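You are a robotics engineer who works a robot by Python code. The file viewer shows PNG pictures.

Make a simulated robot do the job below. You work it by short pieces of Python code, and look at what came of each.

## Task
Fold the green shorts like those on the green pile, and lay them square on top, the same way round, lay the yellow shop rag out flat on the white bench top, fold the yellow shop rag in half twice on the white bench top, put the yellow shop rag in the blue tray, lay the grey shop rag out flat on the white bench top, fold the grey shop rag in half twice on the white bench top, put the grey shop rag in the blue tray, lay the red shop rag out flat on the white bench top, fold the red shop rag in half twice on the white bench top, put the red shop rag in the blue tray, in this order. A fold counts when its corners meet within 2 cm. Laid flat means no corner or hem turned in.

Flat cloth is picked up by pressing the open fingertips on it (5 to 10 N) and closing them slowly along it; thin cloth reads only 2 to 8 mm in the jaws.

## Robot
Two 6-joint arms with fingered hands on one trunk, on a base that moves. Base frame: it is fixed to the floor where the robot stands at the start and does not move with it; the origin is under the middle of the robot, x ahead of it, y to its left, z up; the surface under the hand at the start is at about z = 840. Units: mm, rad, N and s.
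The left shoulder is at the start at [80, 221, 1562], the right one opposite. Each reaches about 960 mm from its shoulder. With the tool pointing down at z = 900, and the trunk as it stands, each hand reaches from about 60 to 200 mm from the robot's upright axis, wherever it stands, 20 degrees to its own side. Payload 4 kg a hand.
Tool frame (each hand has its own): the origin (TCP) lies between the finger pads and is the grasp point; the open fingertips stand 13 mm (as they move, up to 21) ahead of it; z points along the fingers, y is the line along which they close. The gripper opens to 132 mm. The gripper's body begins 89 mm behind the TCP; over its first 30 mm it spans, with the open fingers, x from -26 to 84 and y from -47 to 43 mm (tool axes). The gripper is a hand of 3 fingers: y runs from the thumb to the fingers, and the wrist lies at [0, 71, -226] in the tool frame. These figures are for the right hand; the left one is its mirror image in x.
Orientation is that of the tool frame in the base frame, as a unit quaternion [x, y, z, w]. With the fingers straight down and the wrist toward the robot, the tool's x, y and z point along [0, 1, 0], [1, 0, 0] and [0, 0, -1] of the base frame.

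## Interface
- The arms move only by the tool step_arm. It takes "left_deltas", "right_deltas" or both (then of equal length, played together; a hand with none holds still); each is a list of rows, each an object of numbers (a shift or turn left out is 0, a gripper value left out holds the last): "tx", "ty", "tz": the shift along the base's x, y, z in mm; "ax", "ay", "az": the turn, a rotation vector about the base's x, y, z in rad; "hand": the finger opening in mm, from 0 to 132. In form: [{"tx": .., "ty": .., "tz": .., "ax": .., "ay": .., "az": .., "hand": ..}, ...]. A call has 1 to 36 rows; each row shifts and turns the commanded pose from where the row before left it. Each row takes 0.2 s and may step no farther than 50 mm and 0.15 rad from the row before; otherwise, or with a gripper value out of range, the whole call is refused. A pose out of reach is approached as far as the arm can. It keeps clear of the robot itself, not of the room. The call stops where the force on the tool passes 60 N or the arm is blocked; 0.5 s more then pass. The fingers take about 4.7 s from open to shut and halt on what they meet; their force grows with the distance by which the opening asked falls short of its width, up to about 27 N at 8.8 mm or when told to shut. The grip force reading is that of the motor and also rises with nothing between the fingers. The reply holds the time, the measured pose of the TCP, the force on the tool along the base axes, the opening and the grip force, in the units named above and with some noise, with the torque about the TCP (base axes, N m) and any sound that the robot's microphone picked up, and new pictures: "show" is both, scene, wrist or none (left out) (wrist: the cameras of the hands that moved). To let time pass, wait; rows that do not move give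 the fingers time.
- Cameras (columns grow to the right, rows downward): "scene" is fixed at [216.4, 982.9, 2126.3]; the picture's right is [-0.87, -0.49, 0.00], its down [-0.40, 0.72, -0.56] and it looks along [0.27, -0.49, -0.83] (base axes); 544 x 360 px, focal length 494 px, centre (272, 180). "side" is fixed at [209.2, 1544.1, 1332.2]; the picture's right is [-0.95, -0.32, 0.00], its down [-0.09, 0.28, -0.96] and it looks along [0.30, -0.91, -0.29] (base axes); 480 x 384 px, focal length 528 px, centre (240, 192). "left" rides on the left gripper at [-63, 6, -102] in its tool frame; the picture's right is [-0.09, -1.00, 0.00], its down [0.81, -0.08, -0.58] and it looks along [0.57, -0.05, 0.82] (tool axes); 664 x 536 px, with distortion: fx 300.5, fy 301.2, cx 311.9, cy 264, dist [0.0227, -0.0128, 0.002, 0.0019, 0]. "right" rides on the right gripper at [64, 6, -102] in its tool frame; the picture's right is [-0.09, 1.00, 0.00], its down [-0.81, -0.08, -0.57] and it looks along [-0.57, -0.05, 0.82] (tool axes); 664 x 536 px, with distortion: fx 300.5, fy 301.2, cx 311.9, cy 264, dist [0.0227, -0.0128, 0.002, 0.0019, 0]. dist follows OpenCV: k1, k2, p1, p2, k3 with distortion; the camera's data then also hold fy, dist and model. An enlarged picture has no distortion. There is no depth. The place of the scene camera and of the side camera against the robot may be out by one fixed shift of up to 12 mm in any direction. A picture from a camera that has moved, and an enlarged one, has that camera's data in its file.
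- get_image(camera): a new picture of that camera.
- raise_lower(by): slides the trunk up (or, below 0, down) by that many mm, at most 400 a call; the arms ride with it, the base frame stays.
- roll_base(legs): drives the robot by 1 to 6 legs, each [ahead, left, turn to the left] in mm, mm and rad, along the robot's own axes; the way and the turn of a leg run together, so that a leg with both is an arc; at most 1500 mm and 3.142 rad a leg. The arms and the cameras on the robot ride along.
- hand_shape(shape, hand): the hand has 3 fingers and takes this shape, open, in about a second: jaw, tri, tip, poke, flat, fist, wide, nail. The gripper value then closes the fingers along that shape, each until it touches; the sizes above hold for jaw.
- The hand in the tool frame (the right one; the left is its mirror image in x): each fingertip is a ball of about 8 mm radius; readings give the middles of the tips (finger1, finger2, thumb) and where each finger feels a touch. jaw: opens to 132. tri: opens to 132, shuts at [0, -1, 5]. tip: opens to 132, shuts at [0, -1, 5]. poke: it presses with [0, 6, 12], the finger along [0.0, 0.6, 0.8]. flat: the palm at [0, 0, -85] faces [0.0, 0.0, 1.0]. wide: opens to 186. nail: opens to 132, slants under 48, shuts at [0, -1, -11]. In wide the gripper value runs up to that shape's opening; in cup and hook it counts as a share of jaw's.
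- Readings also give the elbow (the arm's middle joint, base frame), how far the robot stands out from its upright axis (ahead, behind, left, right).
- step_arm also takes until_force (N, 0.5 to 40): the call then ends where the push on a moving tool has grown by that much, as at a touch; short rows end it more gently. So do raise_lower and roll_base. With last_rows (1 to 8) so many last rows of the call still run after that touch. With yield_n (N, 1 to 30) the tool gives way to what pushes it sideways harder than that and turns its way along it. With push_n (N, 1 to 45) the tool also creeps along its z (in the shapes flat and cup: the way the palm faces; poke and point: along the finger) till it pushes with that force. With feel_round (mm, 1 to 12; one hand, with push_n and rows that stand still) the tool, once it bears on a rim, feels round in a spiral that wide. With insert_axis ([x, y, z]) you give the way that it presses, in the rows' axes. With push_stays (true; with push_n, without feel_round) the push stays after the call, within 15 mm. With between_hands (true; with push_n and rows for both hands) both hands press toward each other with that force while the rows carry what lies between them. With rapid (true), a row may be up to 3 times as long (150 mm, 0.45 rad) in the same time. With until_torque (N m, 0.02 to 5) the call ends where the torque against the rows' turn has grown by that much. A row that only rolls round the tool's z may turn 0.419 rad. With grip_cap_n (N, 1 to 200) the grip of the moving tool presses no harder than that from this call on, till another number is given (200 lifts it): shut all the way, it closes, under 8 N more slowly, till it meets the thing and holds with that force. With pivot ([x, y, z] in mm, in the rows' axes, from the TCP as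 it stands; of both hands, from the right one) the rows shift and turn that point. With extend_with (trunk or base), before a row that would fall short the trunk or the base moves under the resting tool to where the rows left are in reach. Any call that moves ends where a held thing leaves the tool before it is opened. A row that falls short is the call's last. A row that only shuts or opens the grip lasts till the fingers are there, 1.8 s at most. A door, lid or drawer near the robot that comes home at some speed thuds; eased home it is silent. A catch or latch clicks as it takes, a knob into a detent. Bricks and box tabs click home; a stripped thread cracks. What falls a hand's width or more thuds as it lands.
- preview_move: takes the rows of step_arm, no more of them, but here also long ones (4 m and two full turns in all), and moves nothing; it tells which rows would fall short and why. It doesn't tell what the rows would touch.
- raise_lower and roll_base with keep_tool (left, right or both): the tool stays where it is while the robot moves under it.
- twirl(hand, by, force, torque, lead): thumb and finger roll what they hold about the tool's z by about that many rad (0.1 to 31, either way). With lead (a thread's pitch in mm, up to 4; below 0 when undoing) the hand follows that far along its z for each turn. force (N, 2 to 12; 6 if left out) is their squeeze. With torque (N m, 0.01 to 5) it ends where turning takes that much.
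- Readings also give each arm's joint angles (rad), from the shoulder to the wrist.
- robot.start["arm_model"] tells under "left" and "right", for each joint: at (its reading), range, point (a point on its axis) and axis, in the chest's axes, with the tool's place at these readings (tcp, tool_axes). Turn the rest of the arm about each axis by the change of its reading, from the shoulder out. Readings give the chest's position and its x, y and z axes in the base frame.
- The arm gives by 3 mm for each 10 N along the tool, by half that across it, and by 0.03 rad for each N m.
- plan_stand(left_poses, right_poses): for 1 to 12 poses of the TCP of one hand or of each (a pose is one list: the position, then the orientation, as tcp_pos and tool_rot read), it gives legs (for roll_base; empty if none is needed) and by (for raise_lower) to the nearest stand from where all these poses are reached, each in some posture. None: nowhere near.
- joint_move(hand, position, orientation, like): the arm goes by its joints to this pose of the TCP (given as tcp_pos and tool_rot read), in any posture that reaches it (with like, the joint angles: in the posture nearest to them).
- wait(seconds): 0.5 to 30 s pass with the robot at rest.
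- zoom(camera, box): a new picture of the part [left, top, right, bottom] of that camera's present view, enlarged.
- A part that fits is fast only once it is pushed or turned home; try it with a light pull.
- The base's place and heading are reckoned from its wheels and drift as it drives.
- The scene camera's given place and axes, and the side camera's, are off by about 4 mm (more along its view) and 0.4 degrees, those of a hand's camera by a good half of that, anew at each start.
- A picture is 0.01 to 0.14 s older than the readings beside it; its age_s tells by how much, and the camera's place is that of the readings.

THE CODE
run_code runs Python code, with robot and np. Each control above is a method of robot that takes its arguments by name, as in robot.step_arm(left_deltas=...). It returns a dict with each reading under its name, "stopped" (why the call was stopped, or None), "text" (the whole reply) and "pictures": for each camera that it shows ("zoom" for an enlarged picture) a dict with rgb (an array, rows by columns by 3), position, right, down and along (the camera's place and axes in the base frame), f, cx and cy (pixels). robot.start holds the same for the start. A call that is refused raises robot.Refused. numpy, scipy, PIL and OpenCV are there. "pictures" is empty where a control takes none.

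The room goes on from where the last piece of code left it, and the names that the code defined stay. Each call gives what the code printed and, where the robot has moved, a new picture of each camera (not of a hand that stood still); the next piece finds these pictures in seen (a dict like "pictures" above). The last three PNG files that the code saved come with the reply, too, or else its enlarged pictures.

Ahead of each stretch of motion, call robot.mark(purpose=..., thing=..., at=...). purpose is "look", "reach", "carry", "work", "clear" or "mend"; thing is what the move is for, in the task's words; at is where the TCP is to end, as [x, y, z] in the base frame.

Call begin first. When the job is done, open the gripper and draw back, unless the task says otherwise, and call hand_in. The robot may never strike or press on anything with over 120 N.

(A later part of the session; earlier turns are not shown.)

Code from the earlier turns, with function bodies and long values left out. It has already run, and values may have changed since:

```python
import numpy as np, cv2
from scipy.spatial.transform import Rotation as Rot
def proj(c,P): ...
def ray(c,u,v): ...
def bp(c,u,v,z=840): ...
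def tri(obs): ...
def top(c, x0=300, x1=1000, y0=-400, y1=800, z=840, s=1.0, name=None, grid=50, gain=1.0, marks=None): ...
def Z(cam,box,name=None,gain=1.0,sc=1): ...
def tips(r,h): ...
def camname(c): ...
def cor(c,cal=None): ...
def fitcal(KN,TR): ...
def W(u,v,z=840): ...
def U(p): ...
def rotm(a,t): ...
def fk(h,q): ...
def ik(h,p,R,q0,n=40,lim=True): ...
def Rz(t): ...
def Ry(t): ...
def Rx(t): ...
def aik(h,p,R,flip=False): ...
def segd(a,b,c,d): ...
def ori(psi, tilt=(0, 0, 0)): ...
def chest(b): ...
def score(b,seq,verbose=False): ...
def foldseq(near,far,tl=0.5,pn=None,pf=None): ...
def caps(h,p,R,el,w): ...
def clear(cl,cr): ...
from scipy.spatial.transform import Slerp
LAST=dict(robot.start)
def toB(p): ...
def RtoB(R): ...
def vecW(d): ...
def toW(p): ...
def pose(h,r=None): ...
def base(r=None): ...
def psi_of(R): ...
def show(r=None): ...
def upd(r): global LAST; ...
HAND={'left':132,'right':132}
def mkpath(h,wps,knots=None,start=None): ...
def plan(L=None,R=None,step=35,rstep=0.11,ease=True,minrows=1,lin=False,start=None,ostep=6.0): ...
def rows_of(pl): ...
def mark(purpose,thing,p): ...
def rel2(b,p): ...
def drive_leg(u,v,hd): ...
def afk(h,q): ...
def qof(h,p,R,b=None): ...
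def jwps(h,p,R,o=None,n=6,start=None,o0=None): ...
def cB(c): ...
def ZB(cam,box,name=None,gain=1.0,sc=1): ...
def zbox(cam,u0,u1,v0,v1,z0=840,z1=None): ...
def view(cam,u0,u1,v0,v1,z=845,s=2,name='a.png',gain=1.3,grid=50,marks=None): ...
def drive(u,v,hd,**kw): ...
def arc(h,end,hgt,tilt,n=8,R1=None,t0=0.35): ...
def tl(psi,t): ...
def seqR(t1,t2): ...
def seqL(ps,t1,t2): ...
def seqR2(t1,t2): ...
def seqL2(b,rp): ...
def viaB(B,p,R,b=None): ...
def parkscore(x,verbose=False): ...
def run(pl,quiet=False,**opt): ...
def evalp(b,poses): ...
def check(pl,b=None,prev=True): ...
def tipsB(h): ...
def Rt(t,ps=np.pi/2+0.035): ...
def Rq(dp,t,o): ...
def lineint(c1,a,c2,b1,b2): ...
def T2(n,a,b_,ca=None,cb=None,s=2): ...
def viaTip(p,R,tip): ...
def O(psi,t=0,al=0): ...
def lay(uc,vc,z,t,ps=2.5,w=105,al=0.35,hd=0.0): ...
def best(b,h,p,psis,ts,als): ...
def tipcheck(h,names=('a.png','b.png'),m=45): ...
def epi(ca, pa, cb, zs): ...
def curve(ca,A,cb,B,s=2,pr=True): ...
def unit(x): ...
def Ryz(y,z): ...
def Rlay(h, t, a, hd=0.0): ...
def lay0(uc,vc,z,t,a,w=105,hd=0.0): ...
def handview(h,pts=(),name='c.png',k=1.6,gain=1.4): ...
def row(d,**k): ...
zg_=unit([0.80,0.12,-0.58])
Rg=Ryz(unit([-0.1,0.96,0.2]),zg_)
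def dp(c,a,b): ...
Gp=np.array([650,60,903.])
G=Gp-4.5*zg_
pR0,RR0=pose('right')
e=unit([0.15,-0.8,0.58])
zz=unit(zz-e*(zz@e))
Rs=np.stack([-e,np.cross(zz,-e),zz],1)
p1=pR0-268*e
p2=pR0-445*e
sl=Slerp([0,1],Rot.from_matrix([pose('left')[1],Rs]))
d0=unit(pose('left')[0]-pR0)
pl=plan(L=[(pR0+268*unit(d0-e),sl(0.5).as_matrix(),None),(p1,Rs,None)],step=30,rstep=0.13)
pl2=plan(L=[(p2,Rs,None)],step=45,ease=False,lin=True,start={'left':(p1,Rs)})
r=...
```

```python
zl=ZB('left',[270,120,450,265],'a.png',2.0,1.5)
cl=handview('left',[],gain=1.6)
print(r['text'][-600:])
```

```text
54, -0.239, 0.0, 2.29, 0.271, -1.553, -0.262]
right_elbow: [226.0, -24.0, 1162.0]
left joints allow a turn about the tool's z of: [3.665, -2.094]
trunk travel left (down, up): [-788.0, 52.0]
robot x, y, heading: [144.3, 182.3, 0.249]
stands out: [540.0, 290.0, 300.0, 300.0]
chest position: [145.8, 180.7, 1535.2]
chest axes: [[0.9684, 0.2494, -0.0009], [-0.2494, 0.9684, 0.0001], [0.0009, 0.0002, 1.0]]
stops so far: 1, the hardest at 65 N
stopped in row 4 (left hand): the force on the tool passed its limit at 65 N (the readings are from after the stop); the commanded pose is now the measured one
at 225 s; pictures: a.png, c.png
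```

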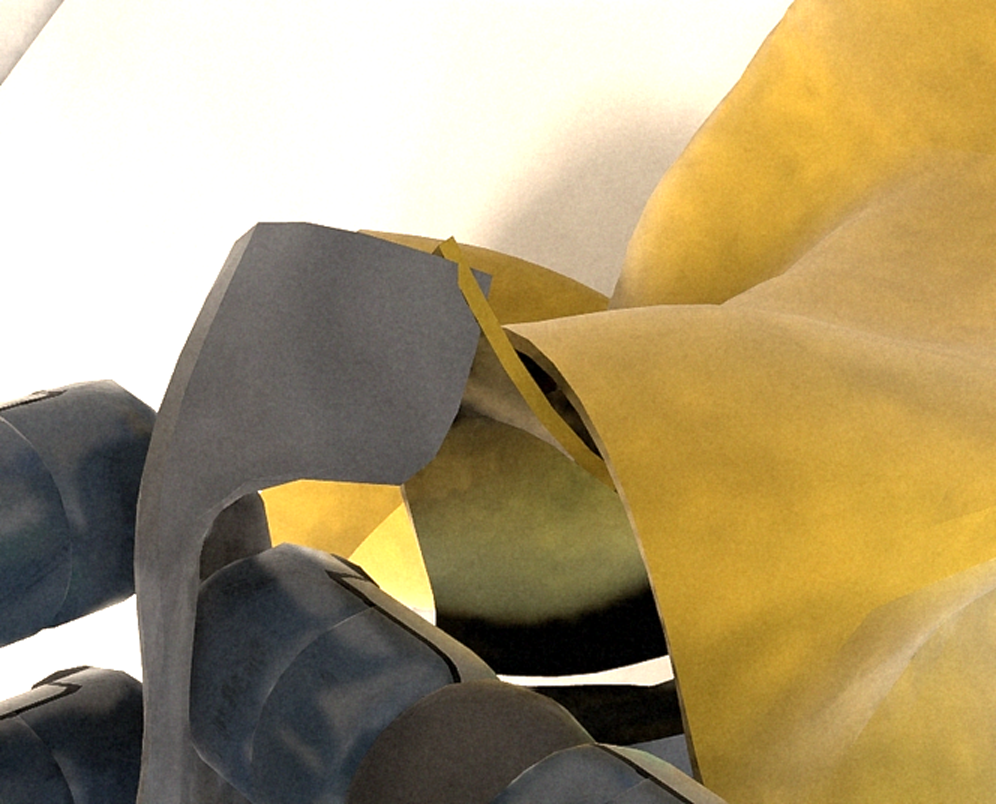

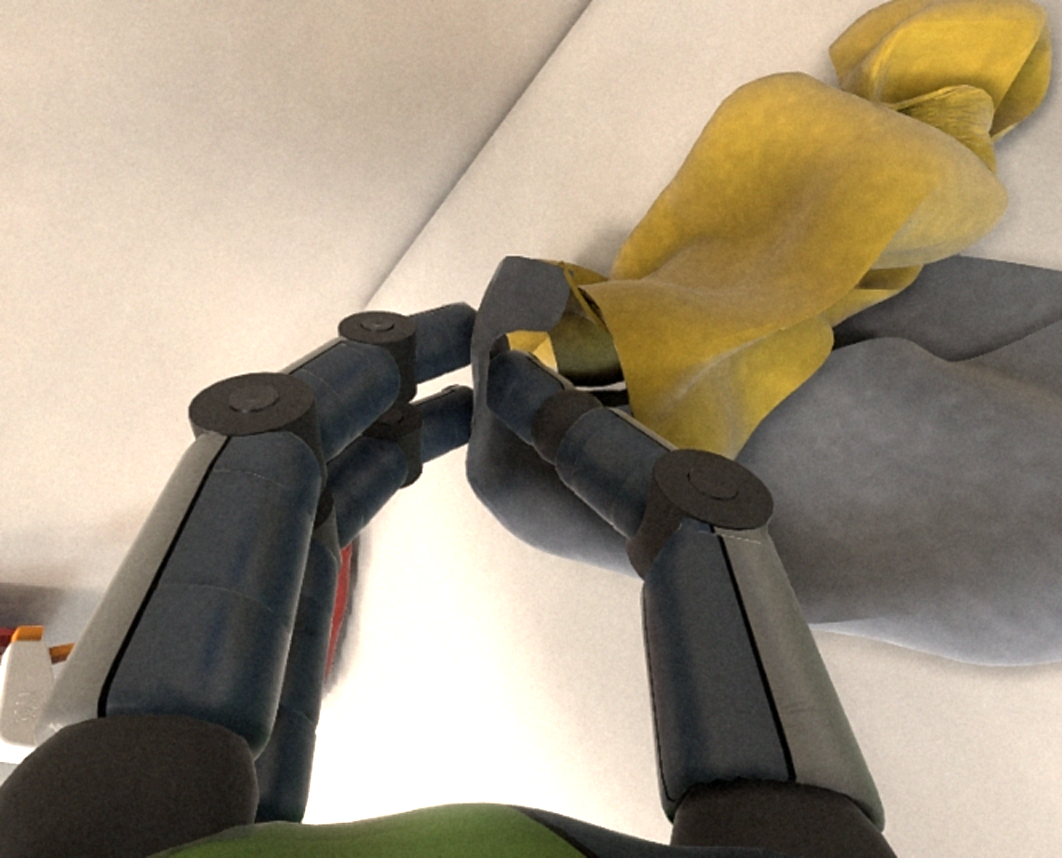

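```python
pL=np.array([690,215,1185.]);RL=Rlay('left',1.3,0.3)
pR=np.array([575,-10,1010.]);RR=Ryz([0.3,-0.95,0],[0.9,0.3,-0.35])
mark('carry','yellow shop rag',pL)
p0,R0l=pose('left');sl=Slerp([0,1],Rot.from_matrix([R0l,RL]))
HAND['right']=0
pl=plan(L=[(np.array([675,255,1060.]),sl(0.55).as_matrix(),None),(pL,RL,None)],R=jwps('right',pR,RR,36,n=2),step=30,rstep=0.13)
print(pl['right'][0].round()[::3])
if check(pl):
    run(pl,grip_cap_n=9)
    za=ZB('side',zbox('side',560,820,100,300,840,1200),'a.png',1.4,2)
    zb=ZB('scene',zbox('scene',560,820,50,330,840,1200),'b.png',1.4,2)
    cr=handview('right',[])
```

```text
[[ 709.  -27. 1148.]
 [ 684.  -20. 1110.]
 [ 649.  -13. 1065.]
 [ 616.  -11. 1036.]
 [ 585.  -10. 1014.]]
rows 14 margin(row,joint) {'left': (0.19, 14, 2), 'right': (-0.19, 14, 1)} clear (182, 8)
right hand would fall short: row 9, 10, 11, 12, 13, 14 (row 9: the arm would meet the robot's body; short by 14.0 mm and 0.122 rad; the last pose is in reach with the trunk moved by -700.0 mm; with extend_with the robot looks for a place from which the rows are in reach)
at 225 s; pictures: scene, side
```

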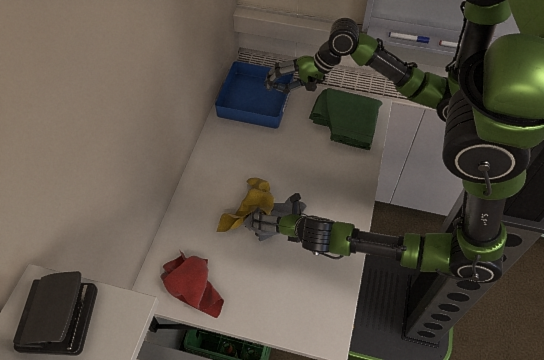

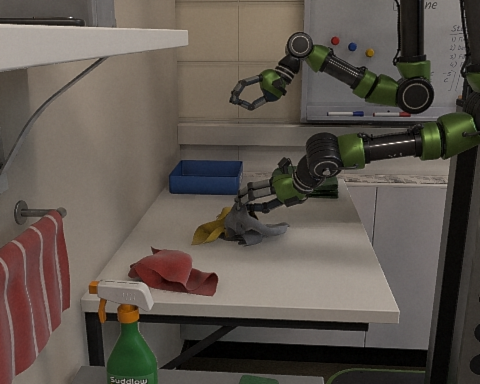

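```python
pR=np.array([600,55,1020.]);RR=Ryz([0.3,-0.95,0],[0.85,0.3,-0.45])
pl=plan(L=[(np.array([675,255,1060.]),sl(0.55).as_matrix(),None),(pL,RL,None)],R=jwps('right',pR,RR,36,n=2),step=30,rstep=0.13)
if check(pl):
    run(pl,grip_cap_n=9)
    za=ZB('side',zbox('side',560,820,100,300,840,1200),'a.png',1.4,2)
    zb=ZB('scene',zbox('scene',560,820,50,330,840,1200),'b.png',1.4,2)
    cr=handview('right',[])
```

```text
rows 14 margin(row,joint) {'left': (0.19, 14, 2), 'right': (0.29, 14, 2)} clear (118, 10)
every row is in reach
t 228.8 stopped None base [ 181.24  137.3     0.   1535.2 ]
left [ 689.9  214.9 1186.1] psi 0.01 z [ 0.92 -0.3  -0.26] F [ 2.7 -3.8  5.1] open 0.0 grip 8.6 q [-0.3  -0.26  2.39  0.06 -1.51  0.05]
right [ 599.    54.5 1020.1] psi -1.24 z [ 0.84  0.3  -0.45] F [-3.6 -0.2  0. ] open 36.1 grip 0.1 q [-0.02 -0.55  2.01  1.25 -1.06  0.38]
  | left joints allow a turn about the tool's z of: [3.142, -2.793]
  | right joints allow a turn about the tool's z of: [1.222, -4.712]
  | stops so far: 1, the hardest at 65 N
at 230 s; pictures: scene, right, left, side, a.png, b.png, c.png
```

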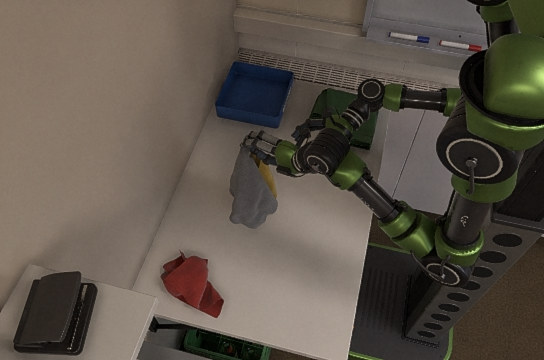

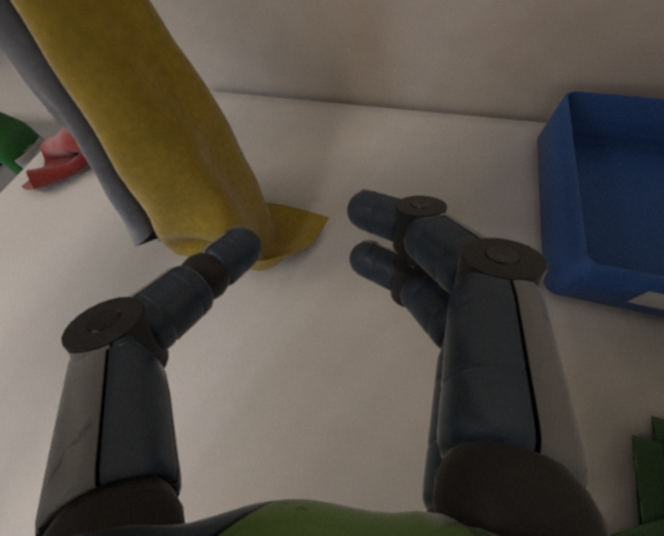

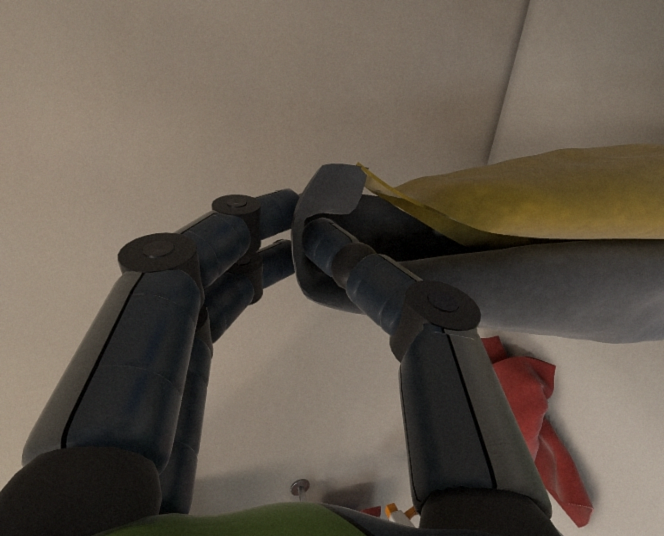

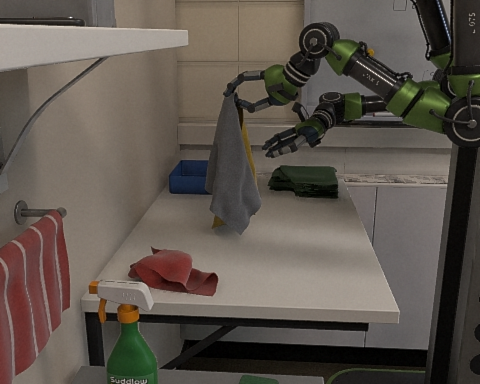

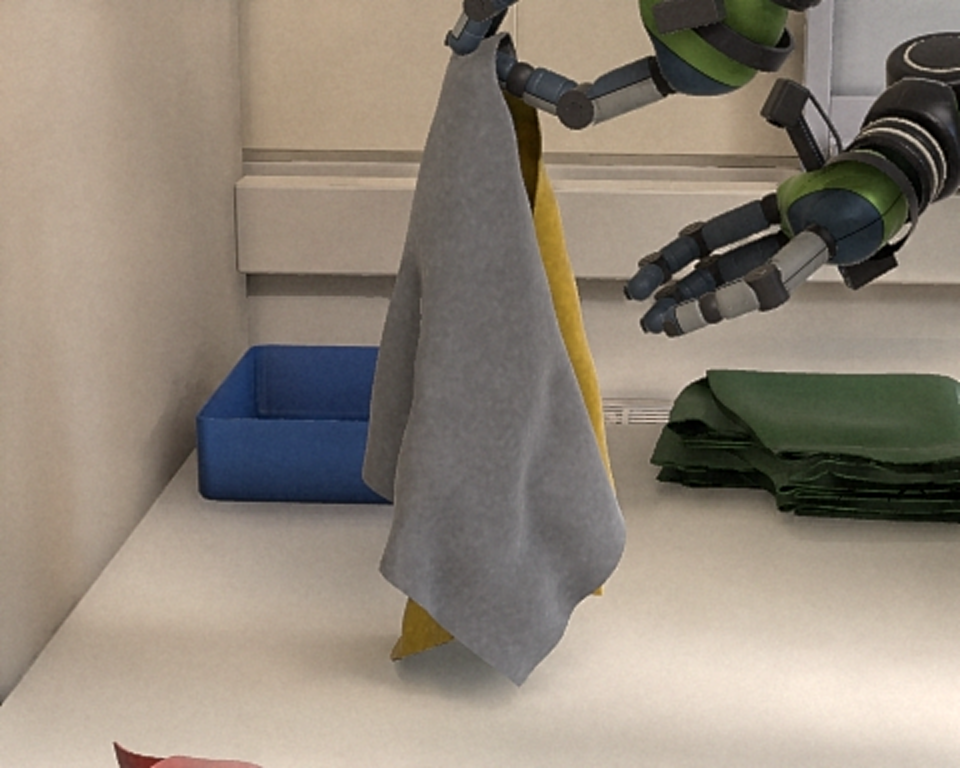

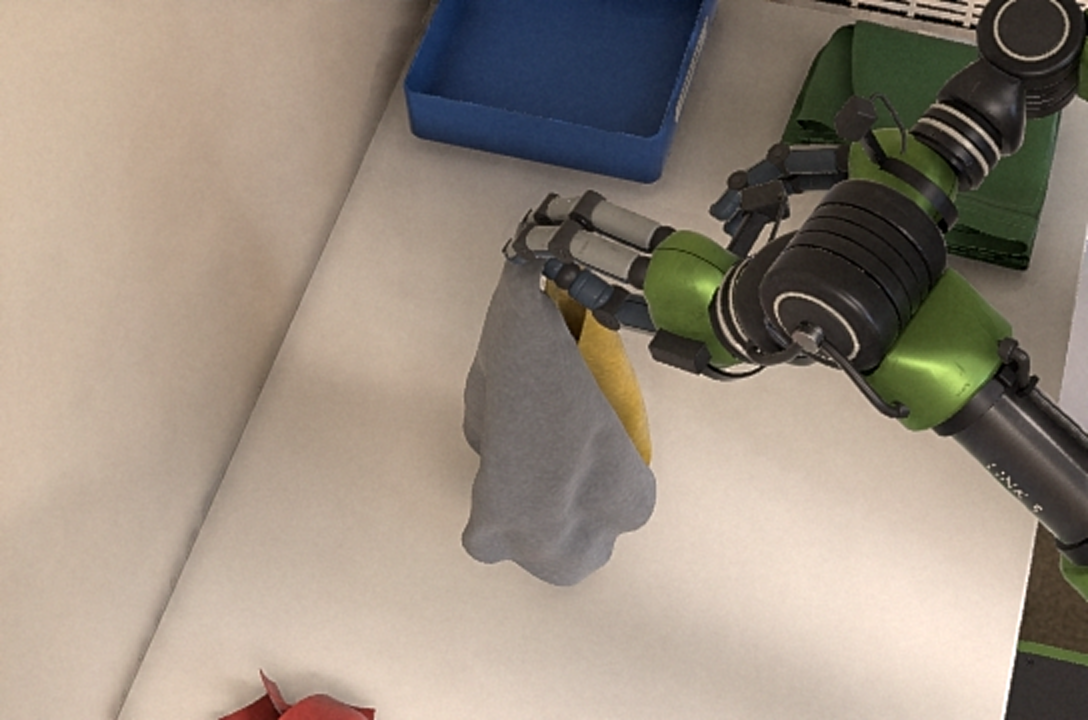

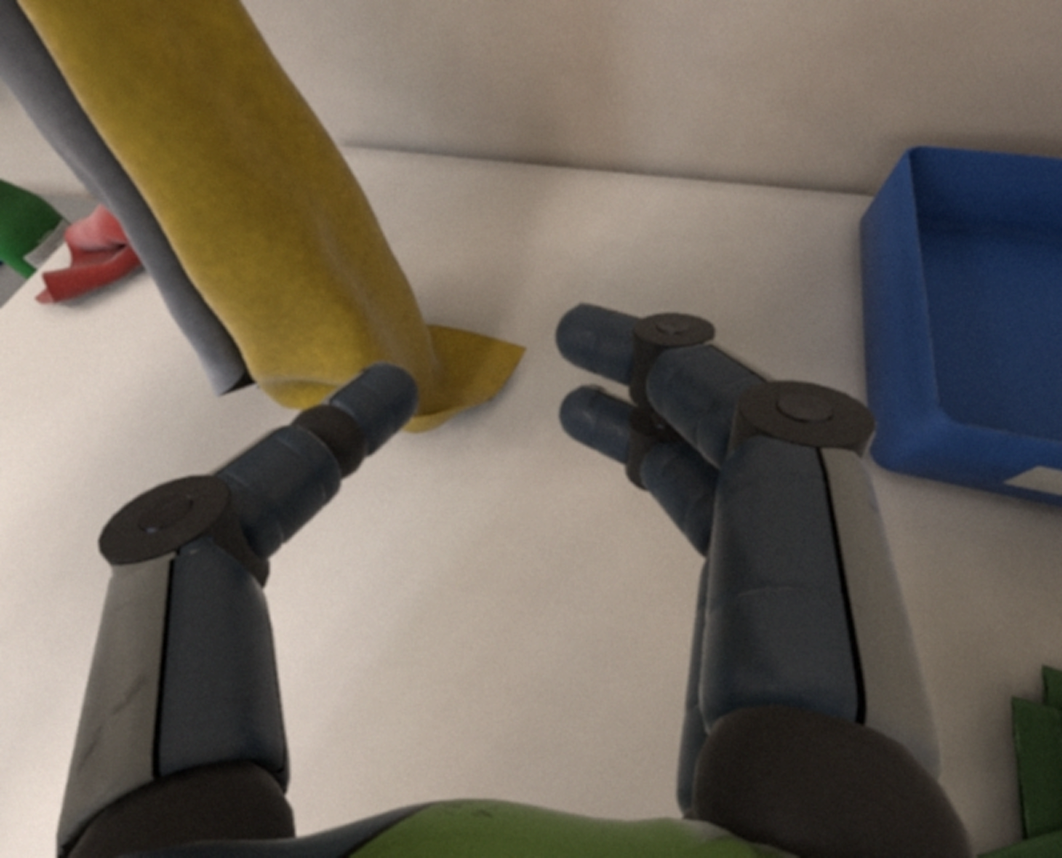

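```python
zs=ZB('side',zbox('side',600,760,170,230,840,980),'a.png',1.5,2)
zr=ZB('right',[90,120,350,330],'b.png',1.7,1.5)
zl=ZB('left',[330,110,664,380],'c.png',1.7,1.5)
```

```text
at 231 s; pictures: a.png, b.png, c.png
```

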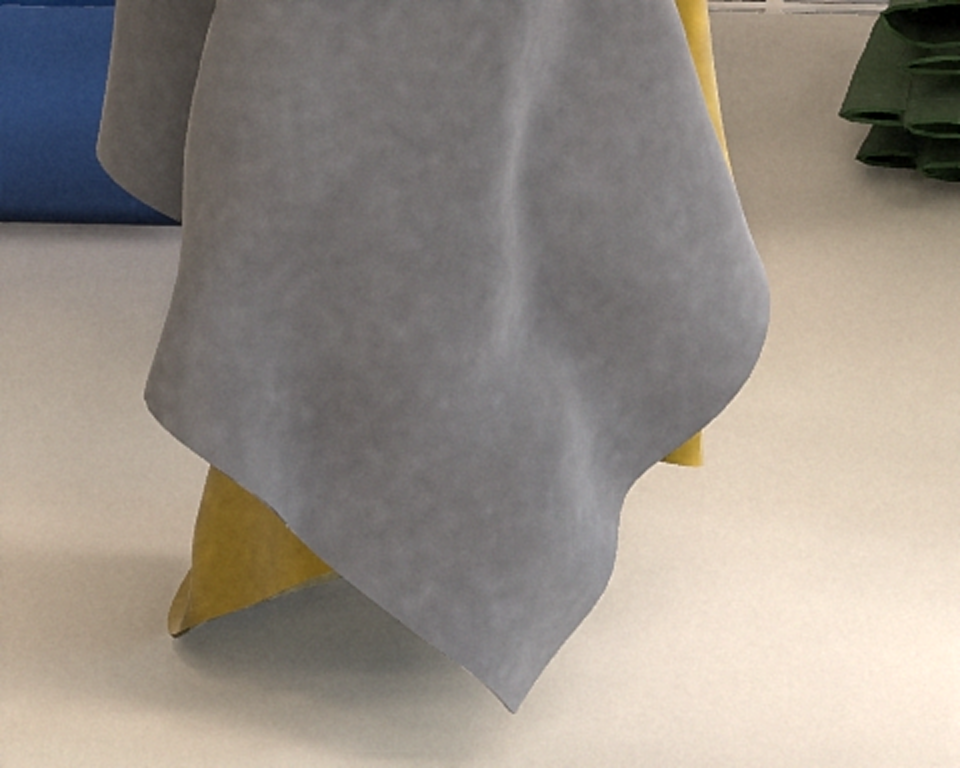

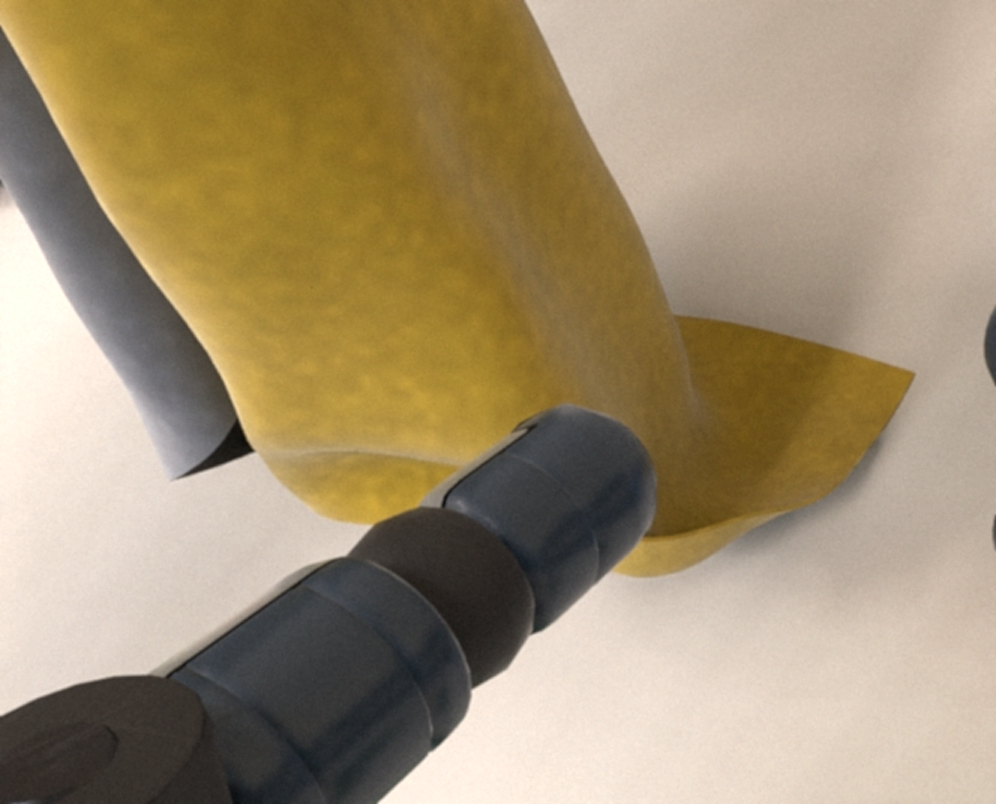

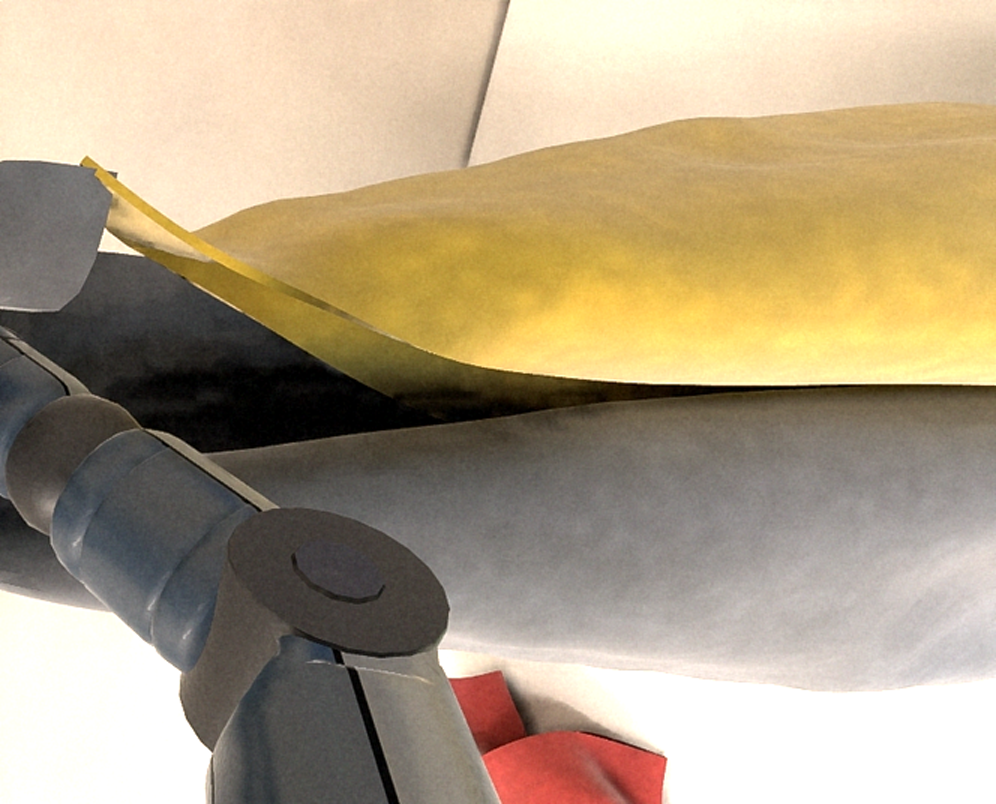

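```python
pL=np.array([745,175,1258.]);RL=Rz(-0.45)@Rlay('left',1.45,0.3)
mark('carry','yellow shop rag',pL)
pl=plan(L=[(pL,RL,None)],step=22,rstep=0.1)
if check(pl):
    run(pl);upd(robot.wait(seconds=0.8))
    za=ZB('side',zbox('side',620,840,100,220,840,1050),'a.png',1.4,2)
    zb=ZB('scene',zbox('scene',620,840,50,260,840,1050),'b.png',1.4,2)
    cr=handview('right',[])
```

```text
rows 7 margin(row,joint) {'left': (0.19, 0, 2)} clear (142, 0)
every row is in reach
t 233.2 stopped None base [ 181.75  137.27    0.   1535.2 ]
left [ 745.3  175.4 1257.7] psi -0.49 z [ 0.72 -0.68 -0.12] F [ 3.9 -4.2  5.9] open 0.0 grip 9.4 q [-0.1   0.02  2.26  0.45 -1.64 -0.46]
right [ 599.4   54.6 1020.2] psi -1.24 z [ 0.84  0.3  -0.45] F [-3.3  0.  -0.5] open 36.1 grip 0.0 q [-0.02 -0.55  2.01  1.25 -1.06  0.38]
  | left joints allow a turn about the tool's z of: [2.269, -3.84]
  | stops so far: 1, the hardest at 65 N
at 235 s; pictures: scene, left, side, a.png, b.png, c.png
```

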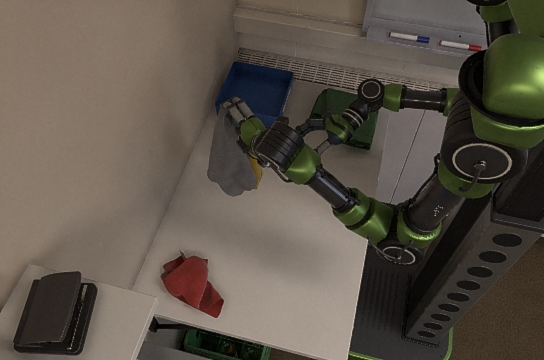

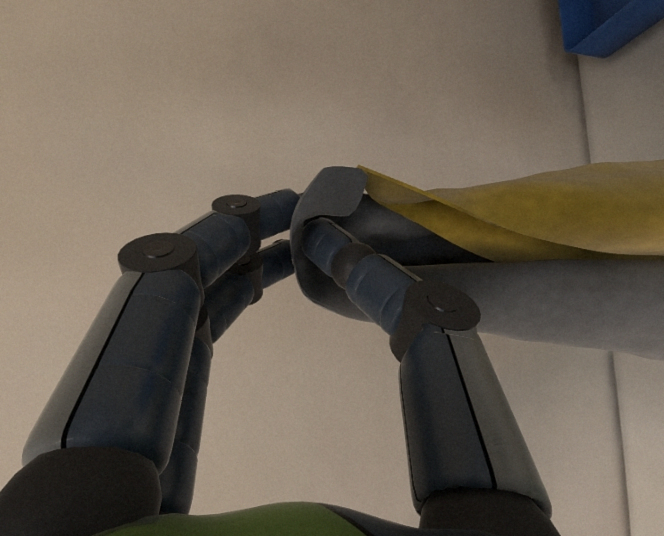

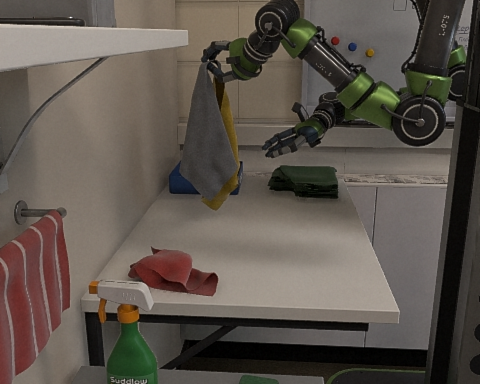

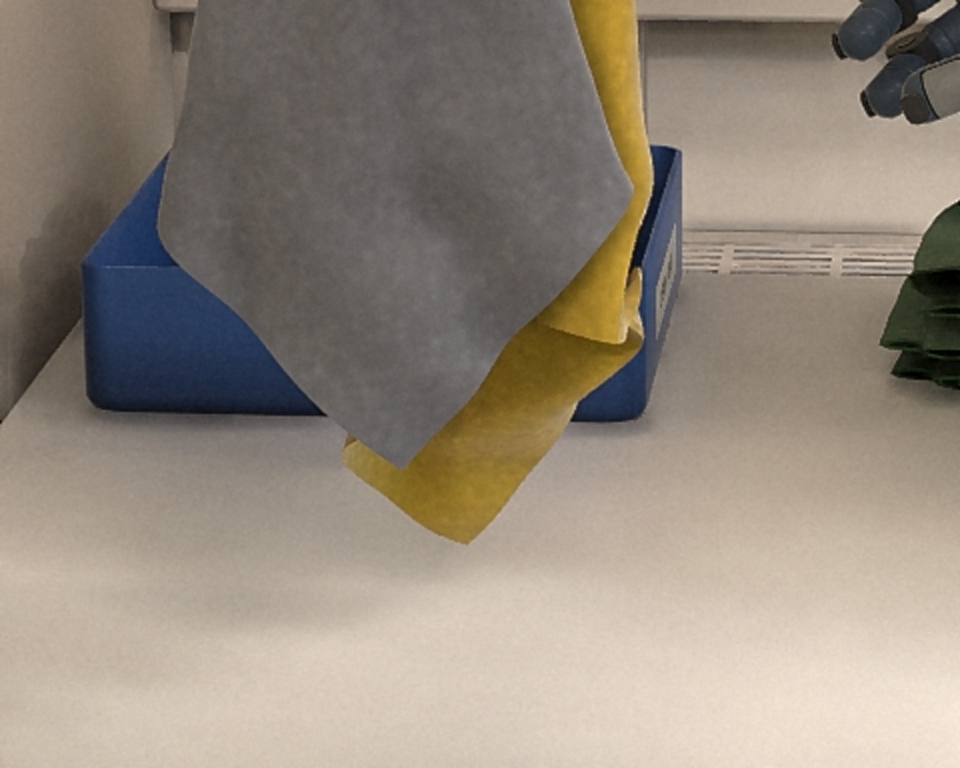

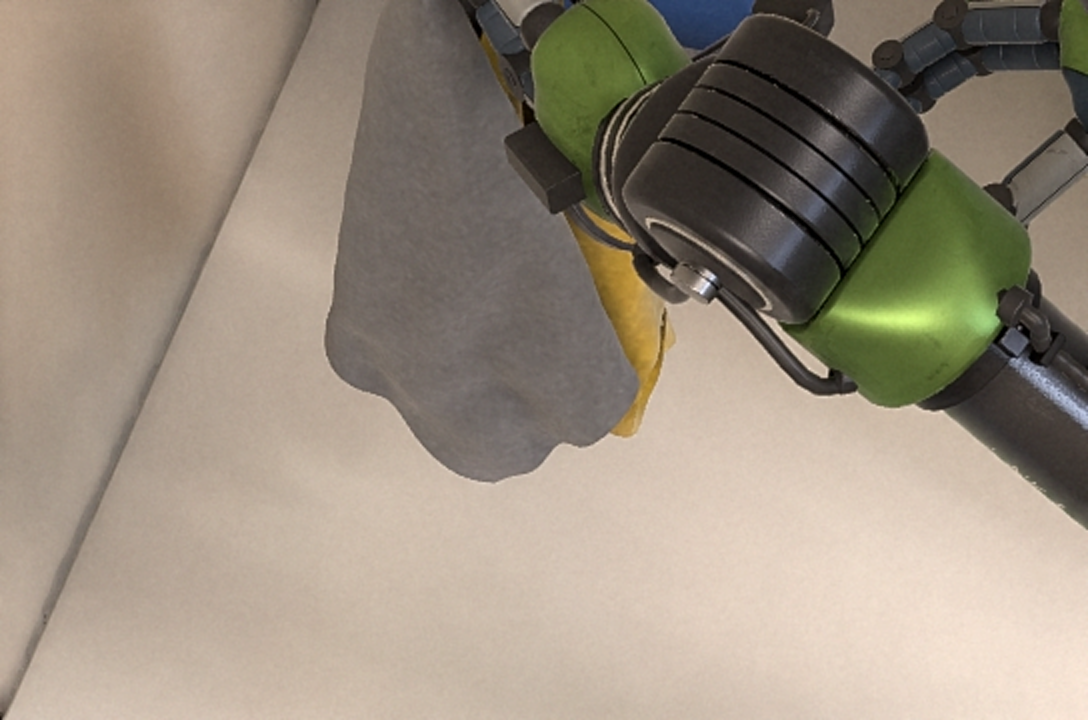

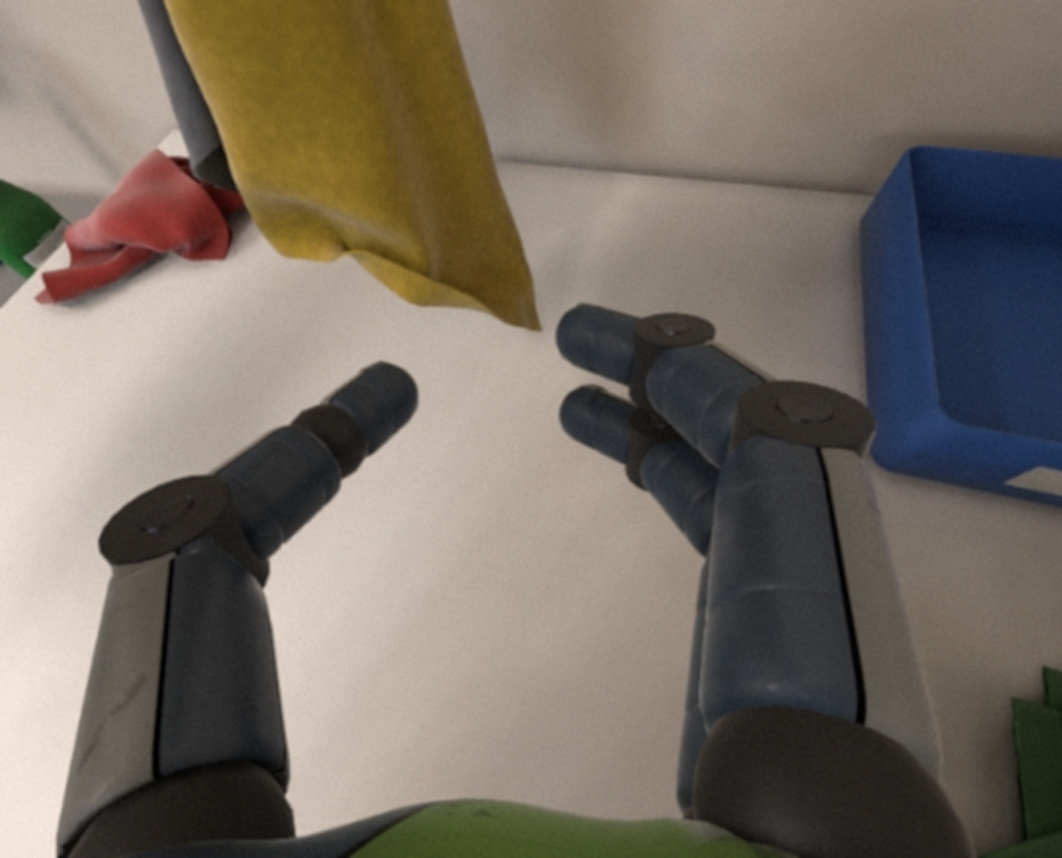

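```python
zr=ZB('right',[170,80,370,240],'b.png',1.7,2)
zs=ZB('side',zbox('side',680,780,130,170,880,990),'a.png',1.5,2)
C=tri([(za,467/2,544/2),(cr,541/1.6,331/1.6)]);print(C)
```

```text
(array([747. ,  84.1, 861.4]), [1.2, 1.2])
at 235 s; pictures: b.png, a.png
```

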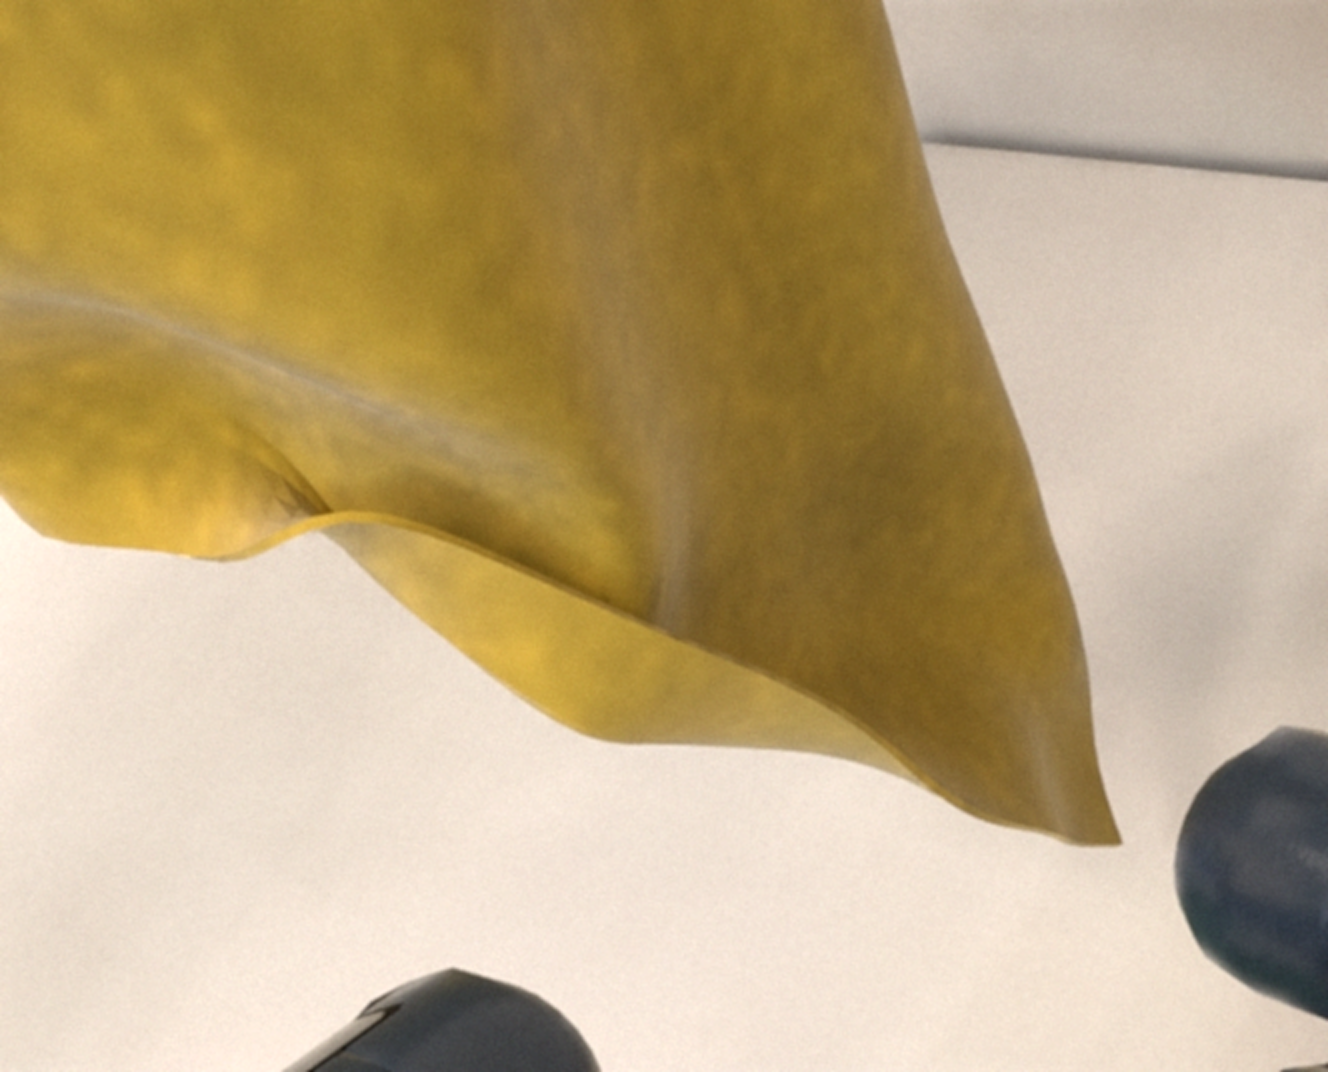

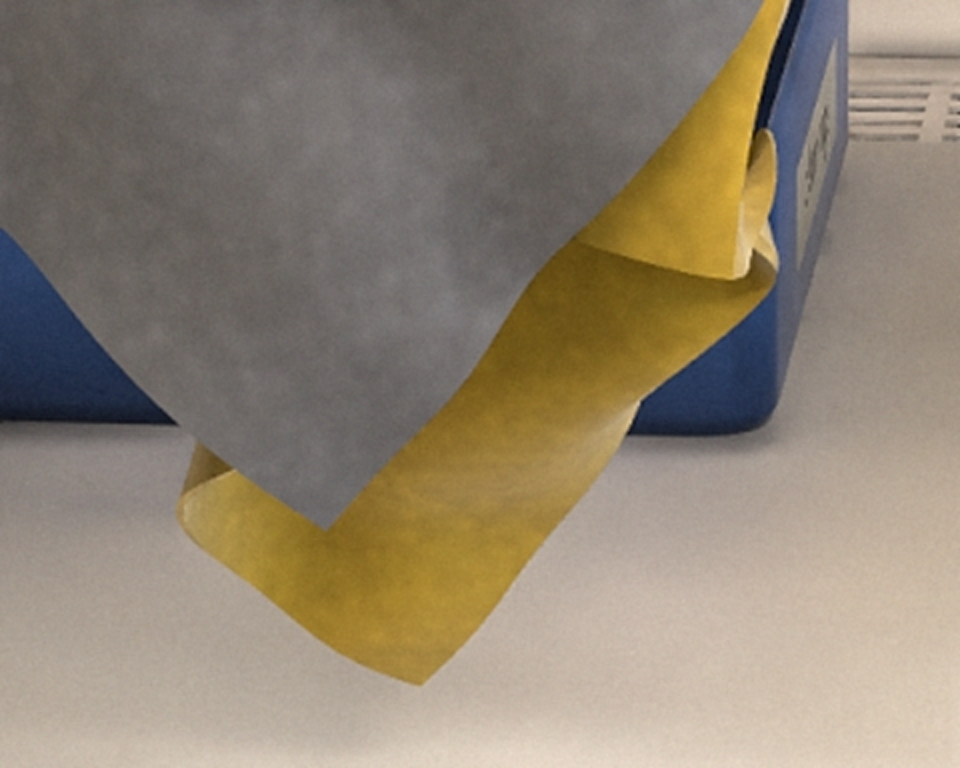

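```python
b=base()
for zt in (1535,1580):
  bb=np.array([b[0],b[1],b[2],zt])
  for t in (1.45,1.6):
    pL=np.array([750,178,1350.]);RL=Rz(-0.45)@Rlay('left',t,0.3)
    for pit in (0.0,0.2):
      for hd in (0.0,0.3):
        z=np.array([np.cos(pit)*np.cos(hd),np.cos(pit)*np.sin(hd),np.sin(pit)]);Rr=Ryz([0,-0.83,0.55],z)
        o,cl=evalp(bb,{'left':(pL,RL),'right':(np.array([748,100,975.]),Rr)})
        o2,cl=evalp(bb,{'left':(pL,RL),'right':(np.array([748,100,975.])-60*z,Rr)})
        print(zt,t,pit,hd,round(o['left'][1],2),round(o['right'][1],2),round(o2['right'][1],2),o['right'][0].round(2),round(cl))
```

```text
1535 1.45 0.0 0.0 0.11 0.74 0.68 [-0.44 -0.15  1.4   1.32 -0.16 -0.28] 237
1535 1.45 0.0 0.3 0.11 0.73 0.52 [-0.21 -0.14  1.39  1.37 -0.65 -0.53] 272
1535 1.45 0.2 0.0 0.11 0.17 -0.19 [-0.44 -0.09  1.18  2.69 -0.31 -1.75] 251
1535 1.45 0.2 0.3 0.11 0.82 0.61 [-0.21 -0.09  1.19  1.82 -0.65 -1.11] 285
1535 1.6 0.0 0.0 0.22 0.74 0.68 [-0.44 -0.15  1.4   1.32 -0.16 -0.28] 246
1535 1.6 0.0 0.3 0.22 0.73 0.52 [-0.21 -0.14  1.39  1.37 -0.65 -0.53] 291
1535 1.6 0.2 0.0 0.22 0.17 -0.19 [-0.44 -0.09  1.18  2.69 -0.31 -1.75] 269
1535 1.6 0.2 0.3 0.22 0.82 0.61 [-0.21 -0.09  1.19  1.82 -0.65 -1.11] 302
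1580 1.45 0.0 0.0 0.24 0.7 0.18 [-0.44 -0.09  1.18  2.16 -0.19 -1.13] 267
1580 1.45 0.0 0.3 0.24 0.81 0.6 [-0.21 -0.07  1.17  1.57 -0.64 -0.78] 309
1580 1.45 0.2 0.0 0.24 0.02 -0.22 [-0.44  0.01  0.91  2.85 -0.48 -1.91] 278
1580 1.45 0.2 0.3 0.24 0.44 0.57 [-0.21  0.01  0.92  2.03 -0.71 -1.37] 308
1580 1.6 0.0 0.0 0.28 0.7 0.18 [-0.44 -0.09  1.18  2.16 -0.19 -1.13] 278
1580 1.6 0.0 0.3 0.28 0.81 0.6 [-0.21 -0.07  1.17  1.57 -0.64 -0.78] 296
1580 1.6 0.2 0.0 0.28 0.02 -0.22 [-0.44  0.01  0.91  2.85 -0.48 -1.91] 281
1580 1.6 0.2 0.3 0.28 0.44 0.57 [-0.21  0.01  0.92  2.03 -0.71 -1.37] 306
at 235 s; pictures: none, as the robot has not moved
```

```python
pL=np.array([750,178,1350.]);RL=Rz(-0.45)@Rlay('left',1.58,0.3)
z=unit([0.94,0.29,0.15]);Rr=Ryz([0,-0.83,0.55],z);pre=np.array([748,100,978.])-75*z
mark('reach','yellow shop rag',[748,100,978])
pl=plan(L=[(pL,RL,None)],R=[(pre,Rr,34)],step=20,rstep=0.1)
if check(pl):
    run(pl);upd(robot.wait(seconds=0.8))
    zs=ZB('side',zbox('side',680,790,80,130,930,1060),'a.png',1.5,2)
    cr=handview('right',[])
```

```text
rows 11 margin(row,joint) {'left': (0.22, 10, 2), 'right': (0.29, 0, 2)} clear (199, 0)
every row is in reach
t 237.3 stopped None base [ 182.48  137.29    0.   1535.2 ]
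left [ 749.2  177.5 1349.7] psi 2.84 z [ 0.73 -0.68  0.01] F [ 4.  -3.9  4.8] open 0.0 grip 9.0 q [-0.08  0.13  2.37  0.5  -1.71 -0.39]
right [677.   77.8 966.3] psi -1.38 z [0.94 0.3  0.15] F [-1.2 -1.1 -0.5] open 34.5 grip 0.0 q [-0.18 -0.29  1.38  1.76 -0.68 -1.05]
  | left joints allow a turn about the tool's z of: [2.269, -3.84]
  | right joints allow a turn about the tool's z of: [1.745, -0.524]
  | stops so far: 1, the hardest at 65 N
at 238 s; pictures: scene, right, left, side, a.png, c.png
```

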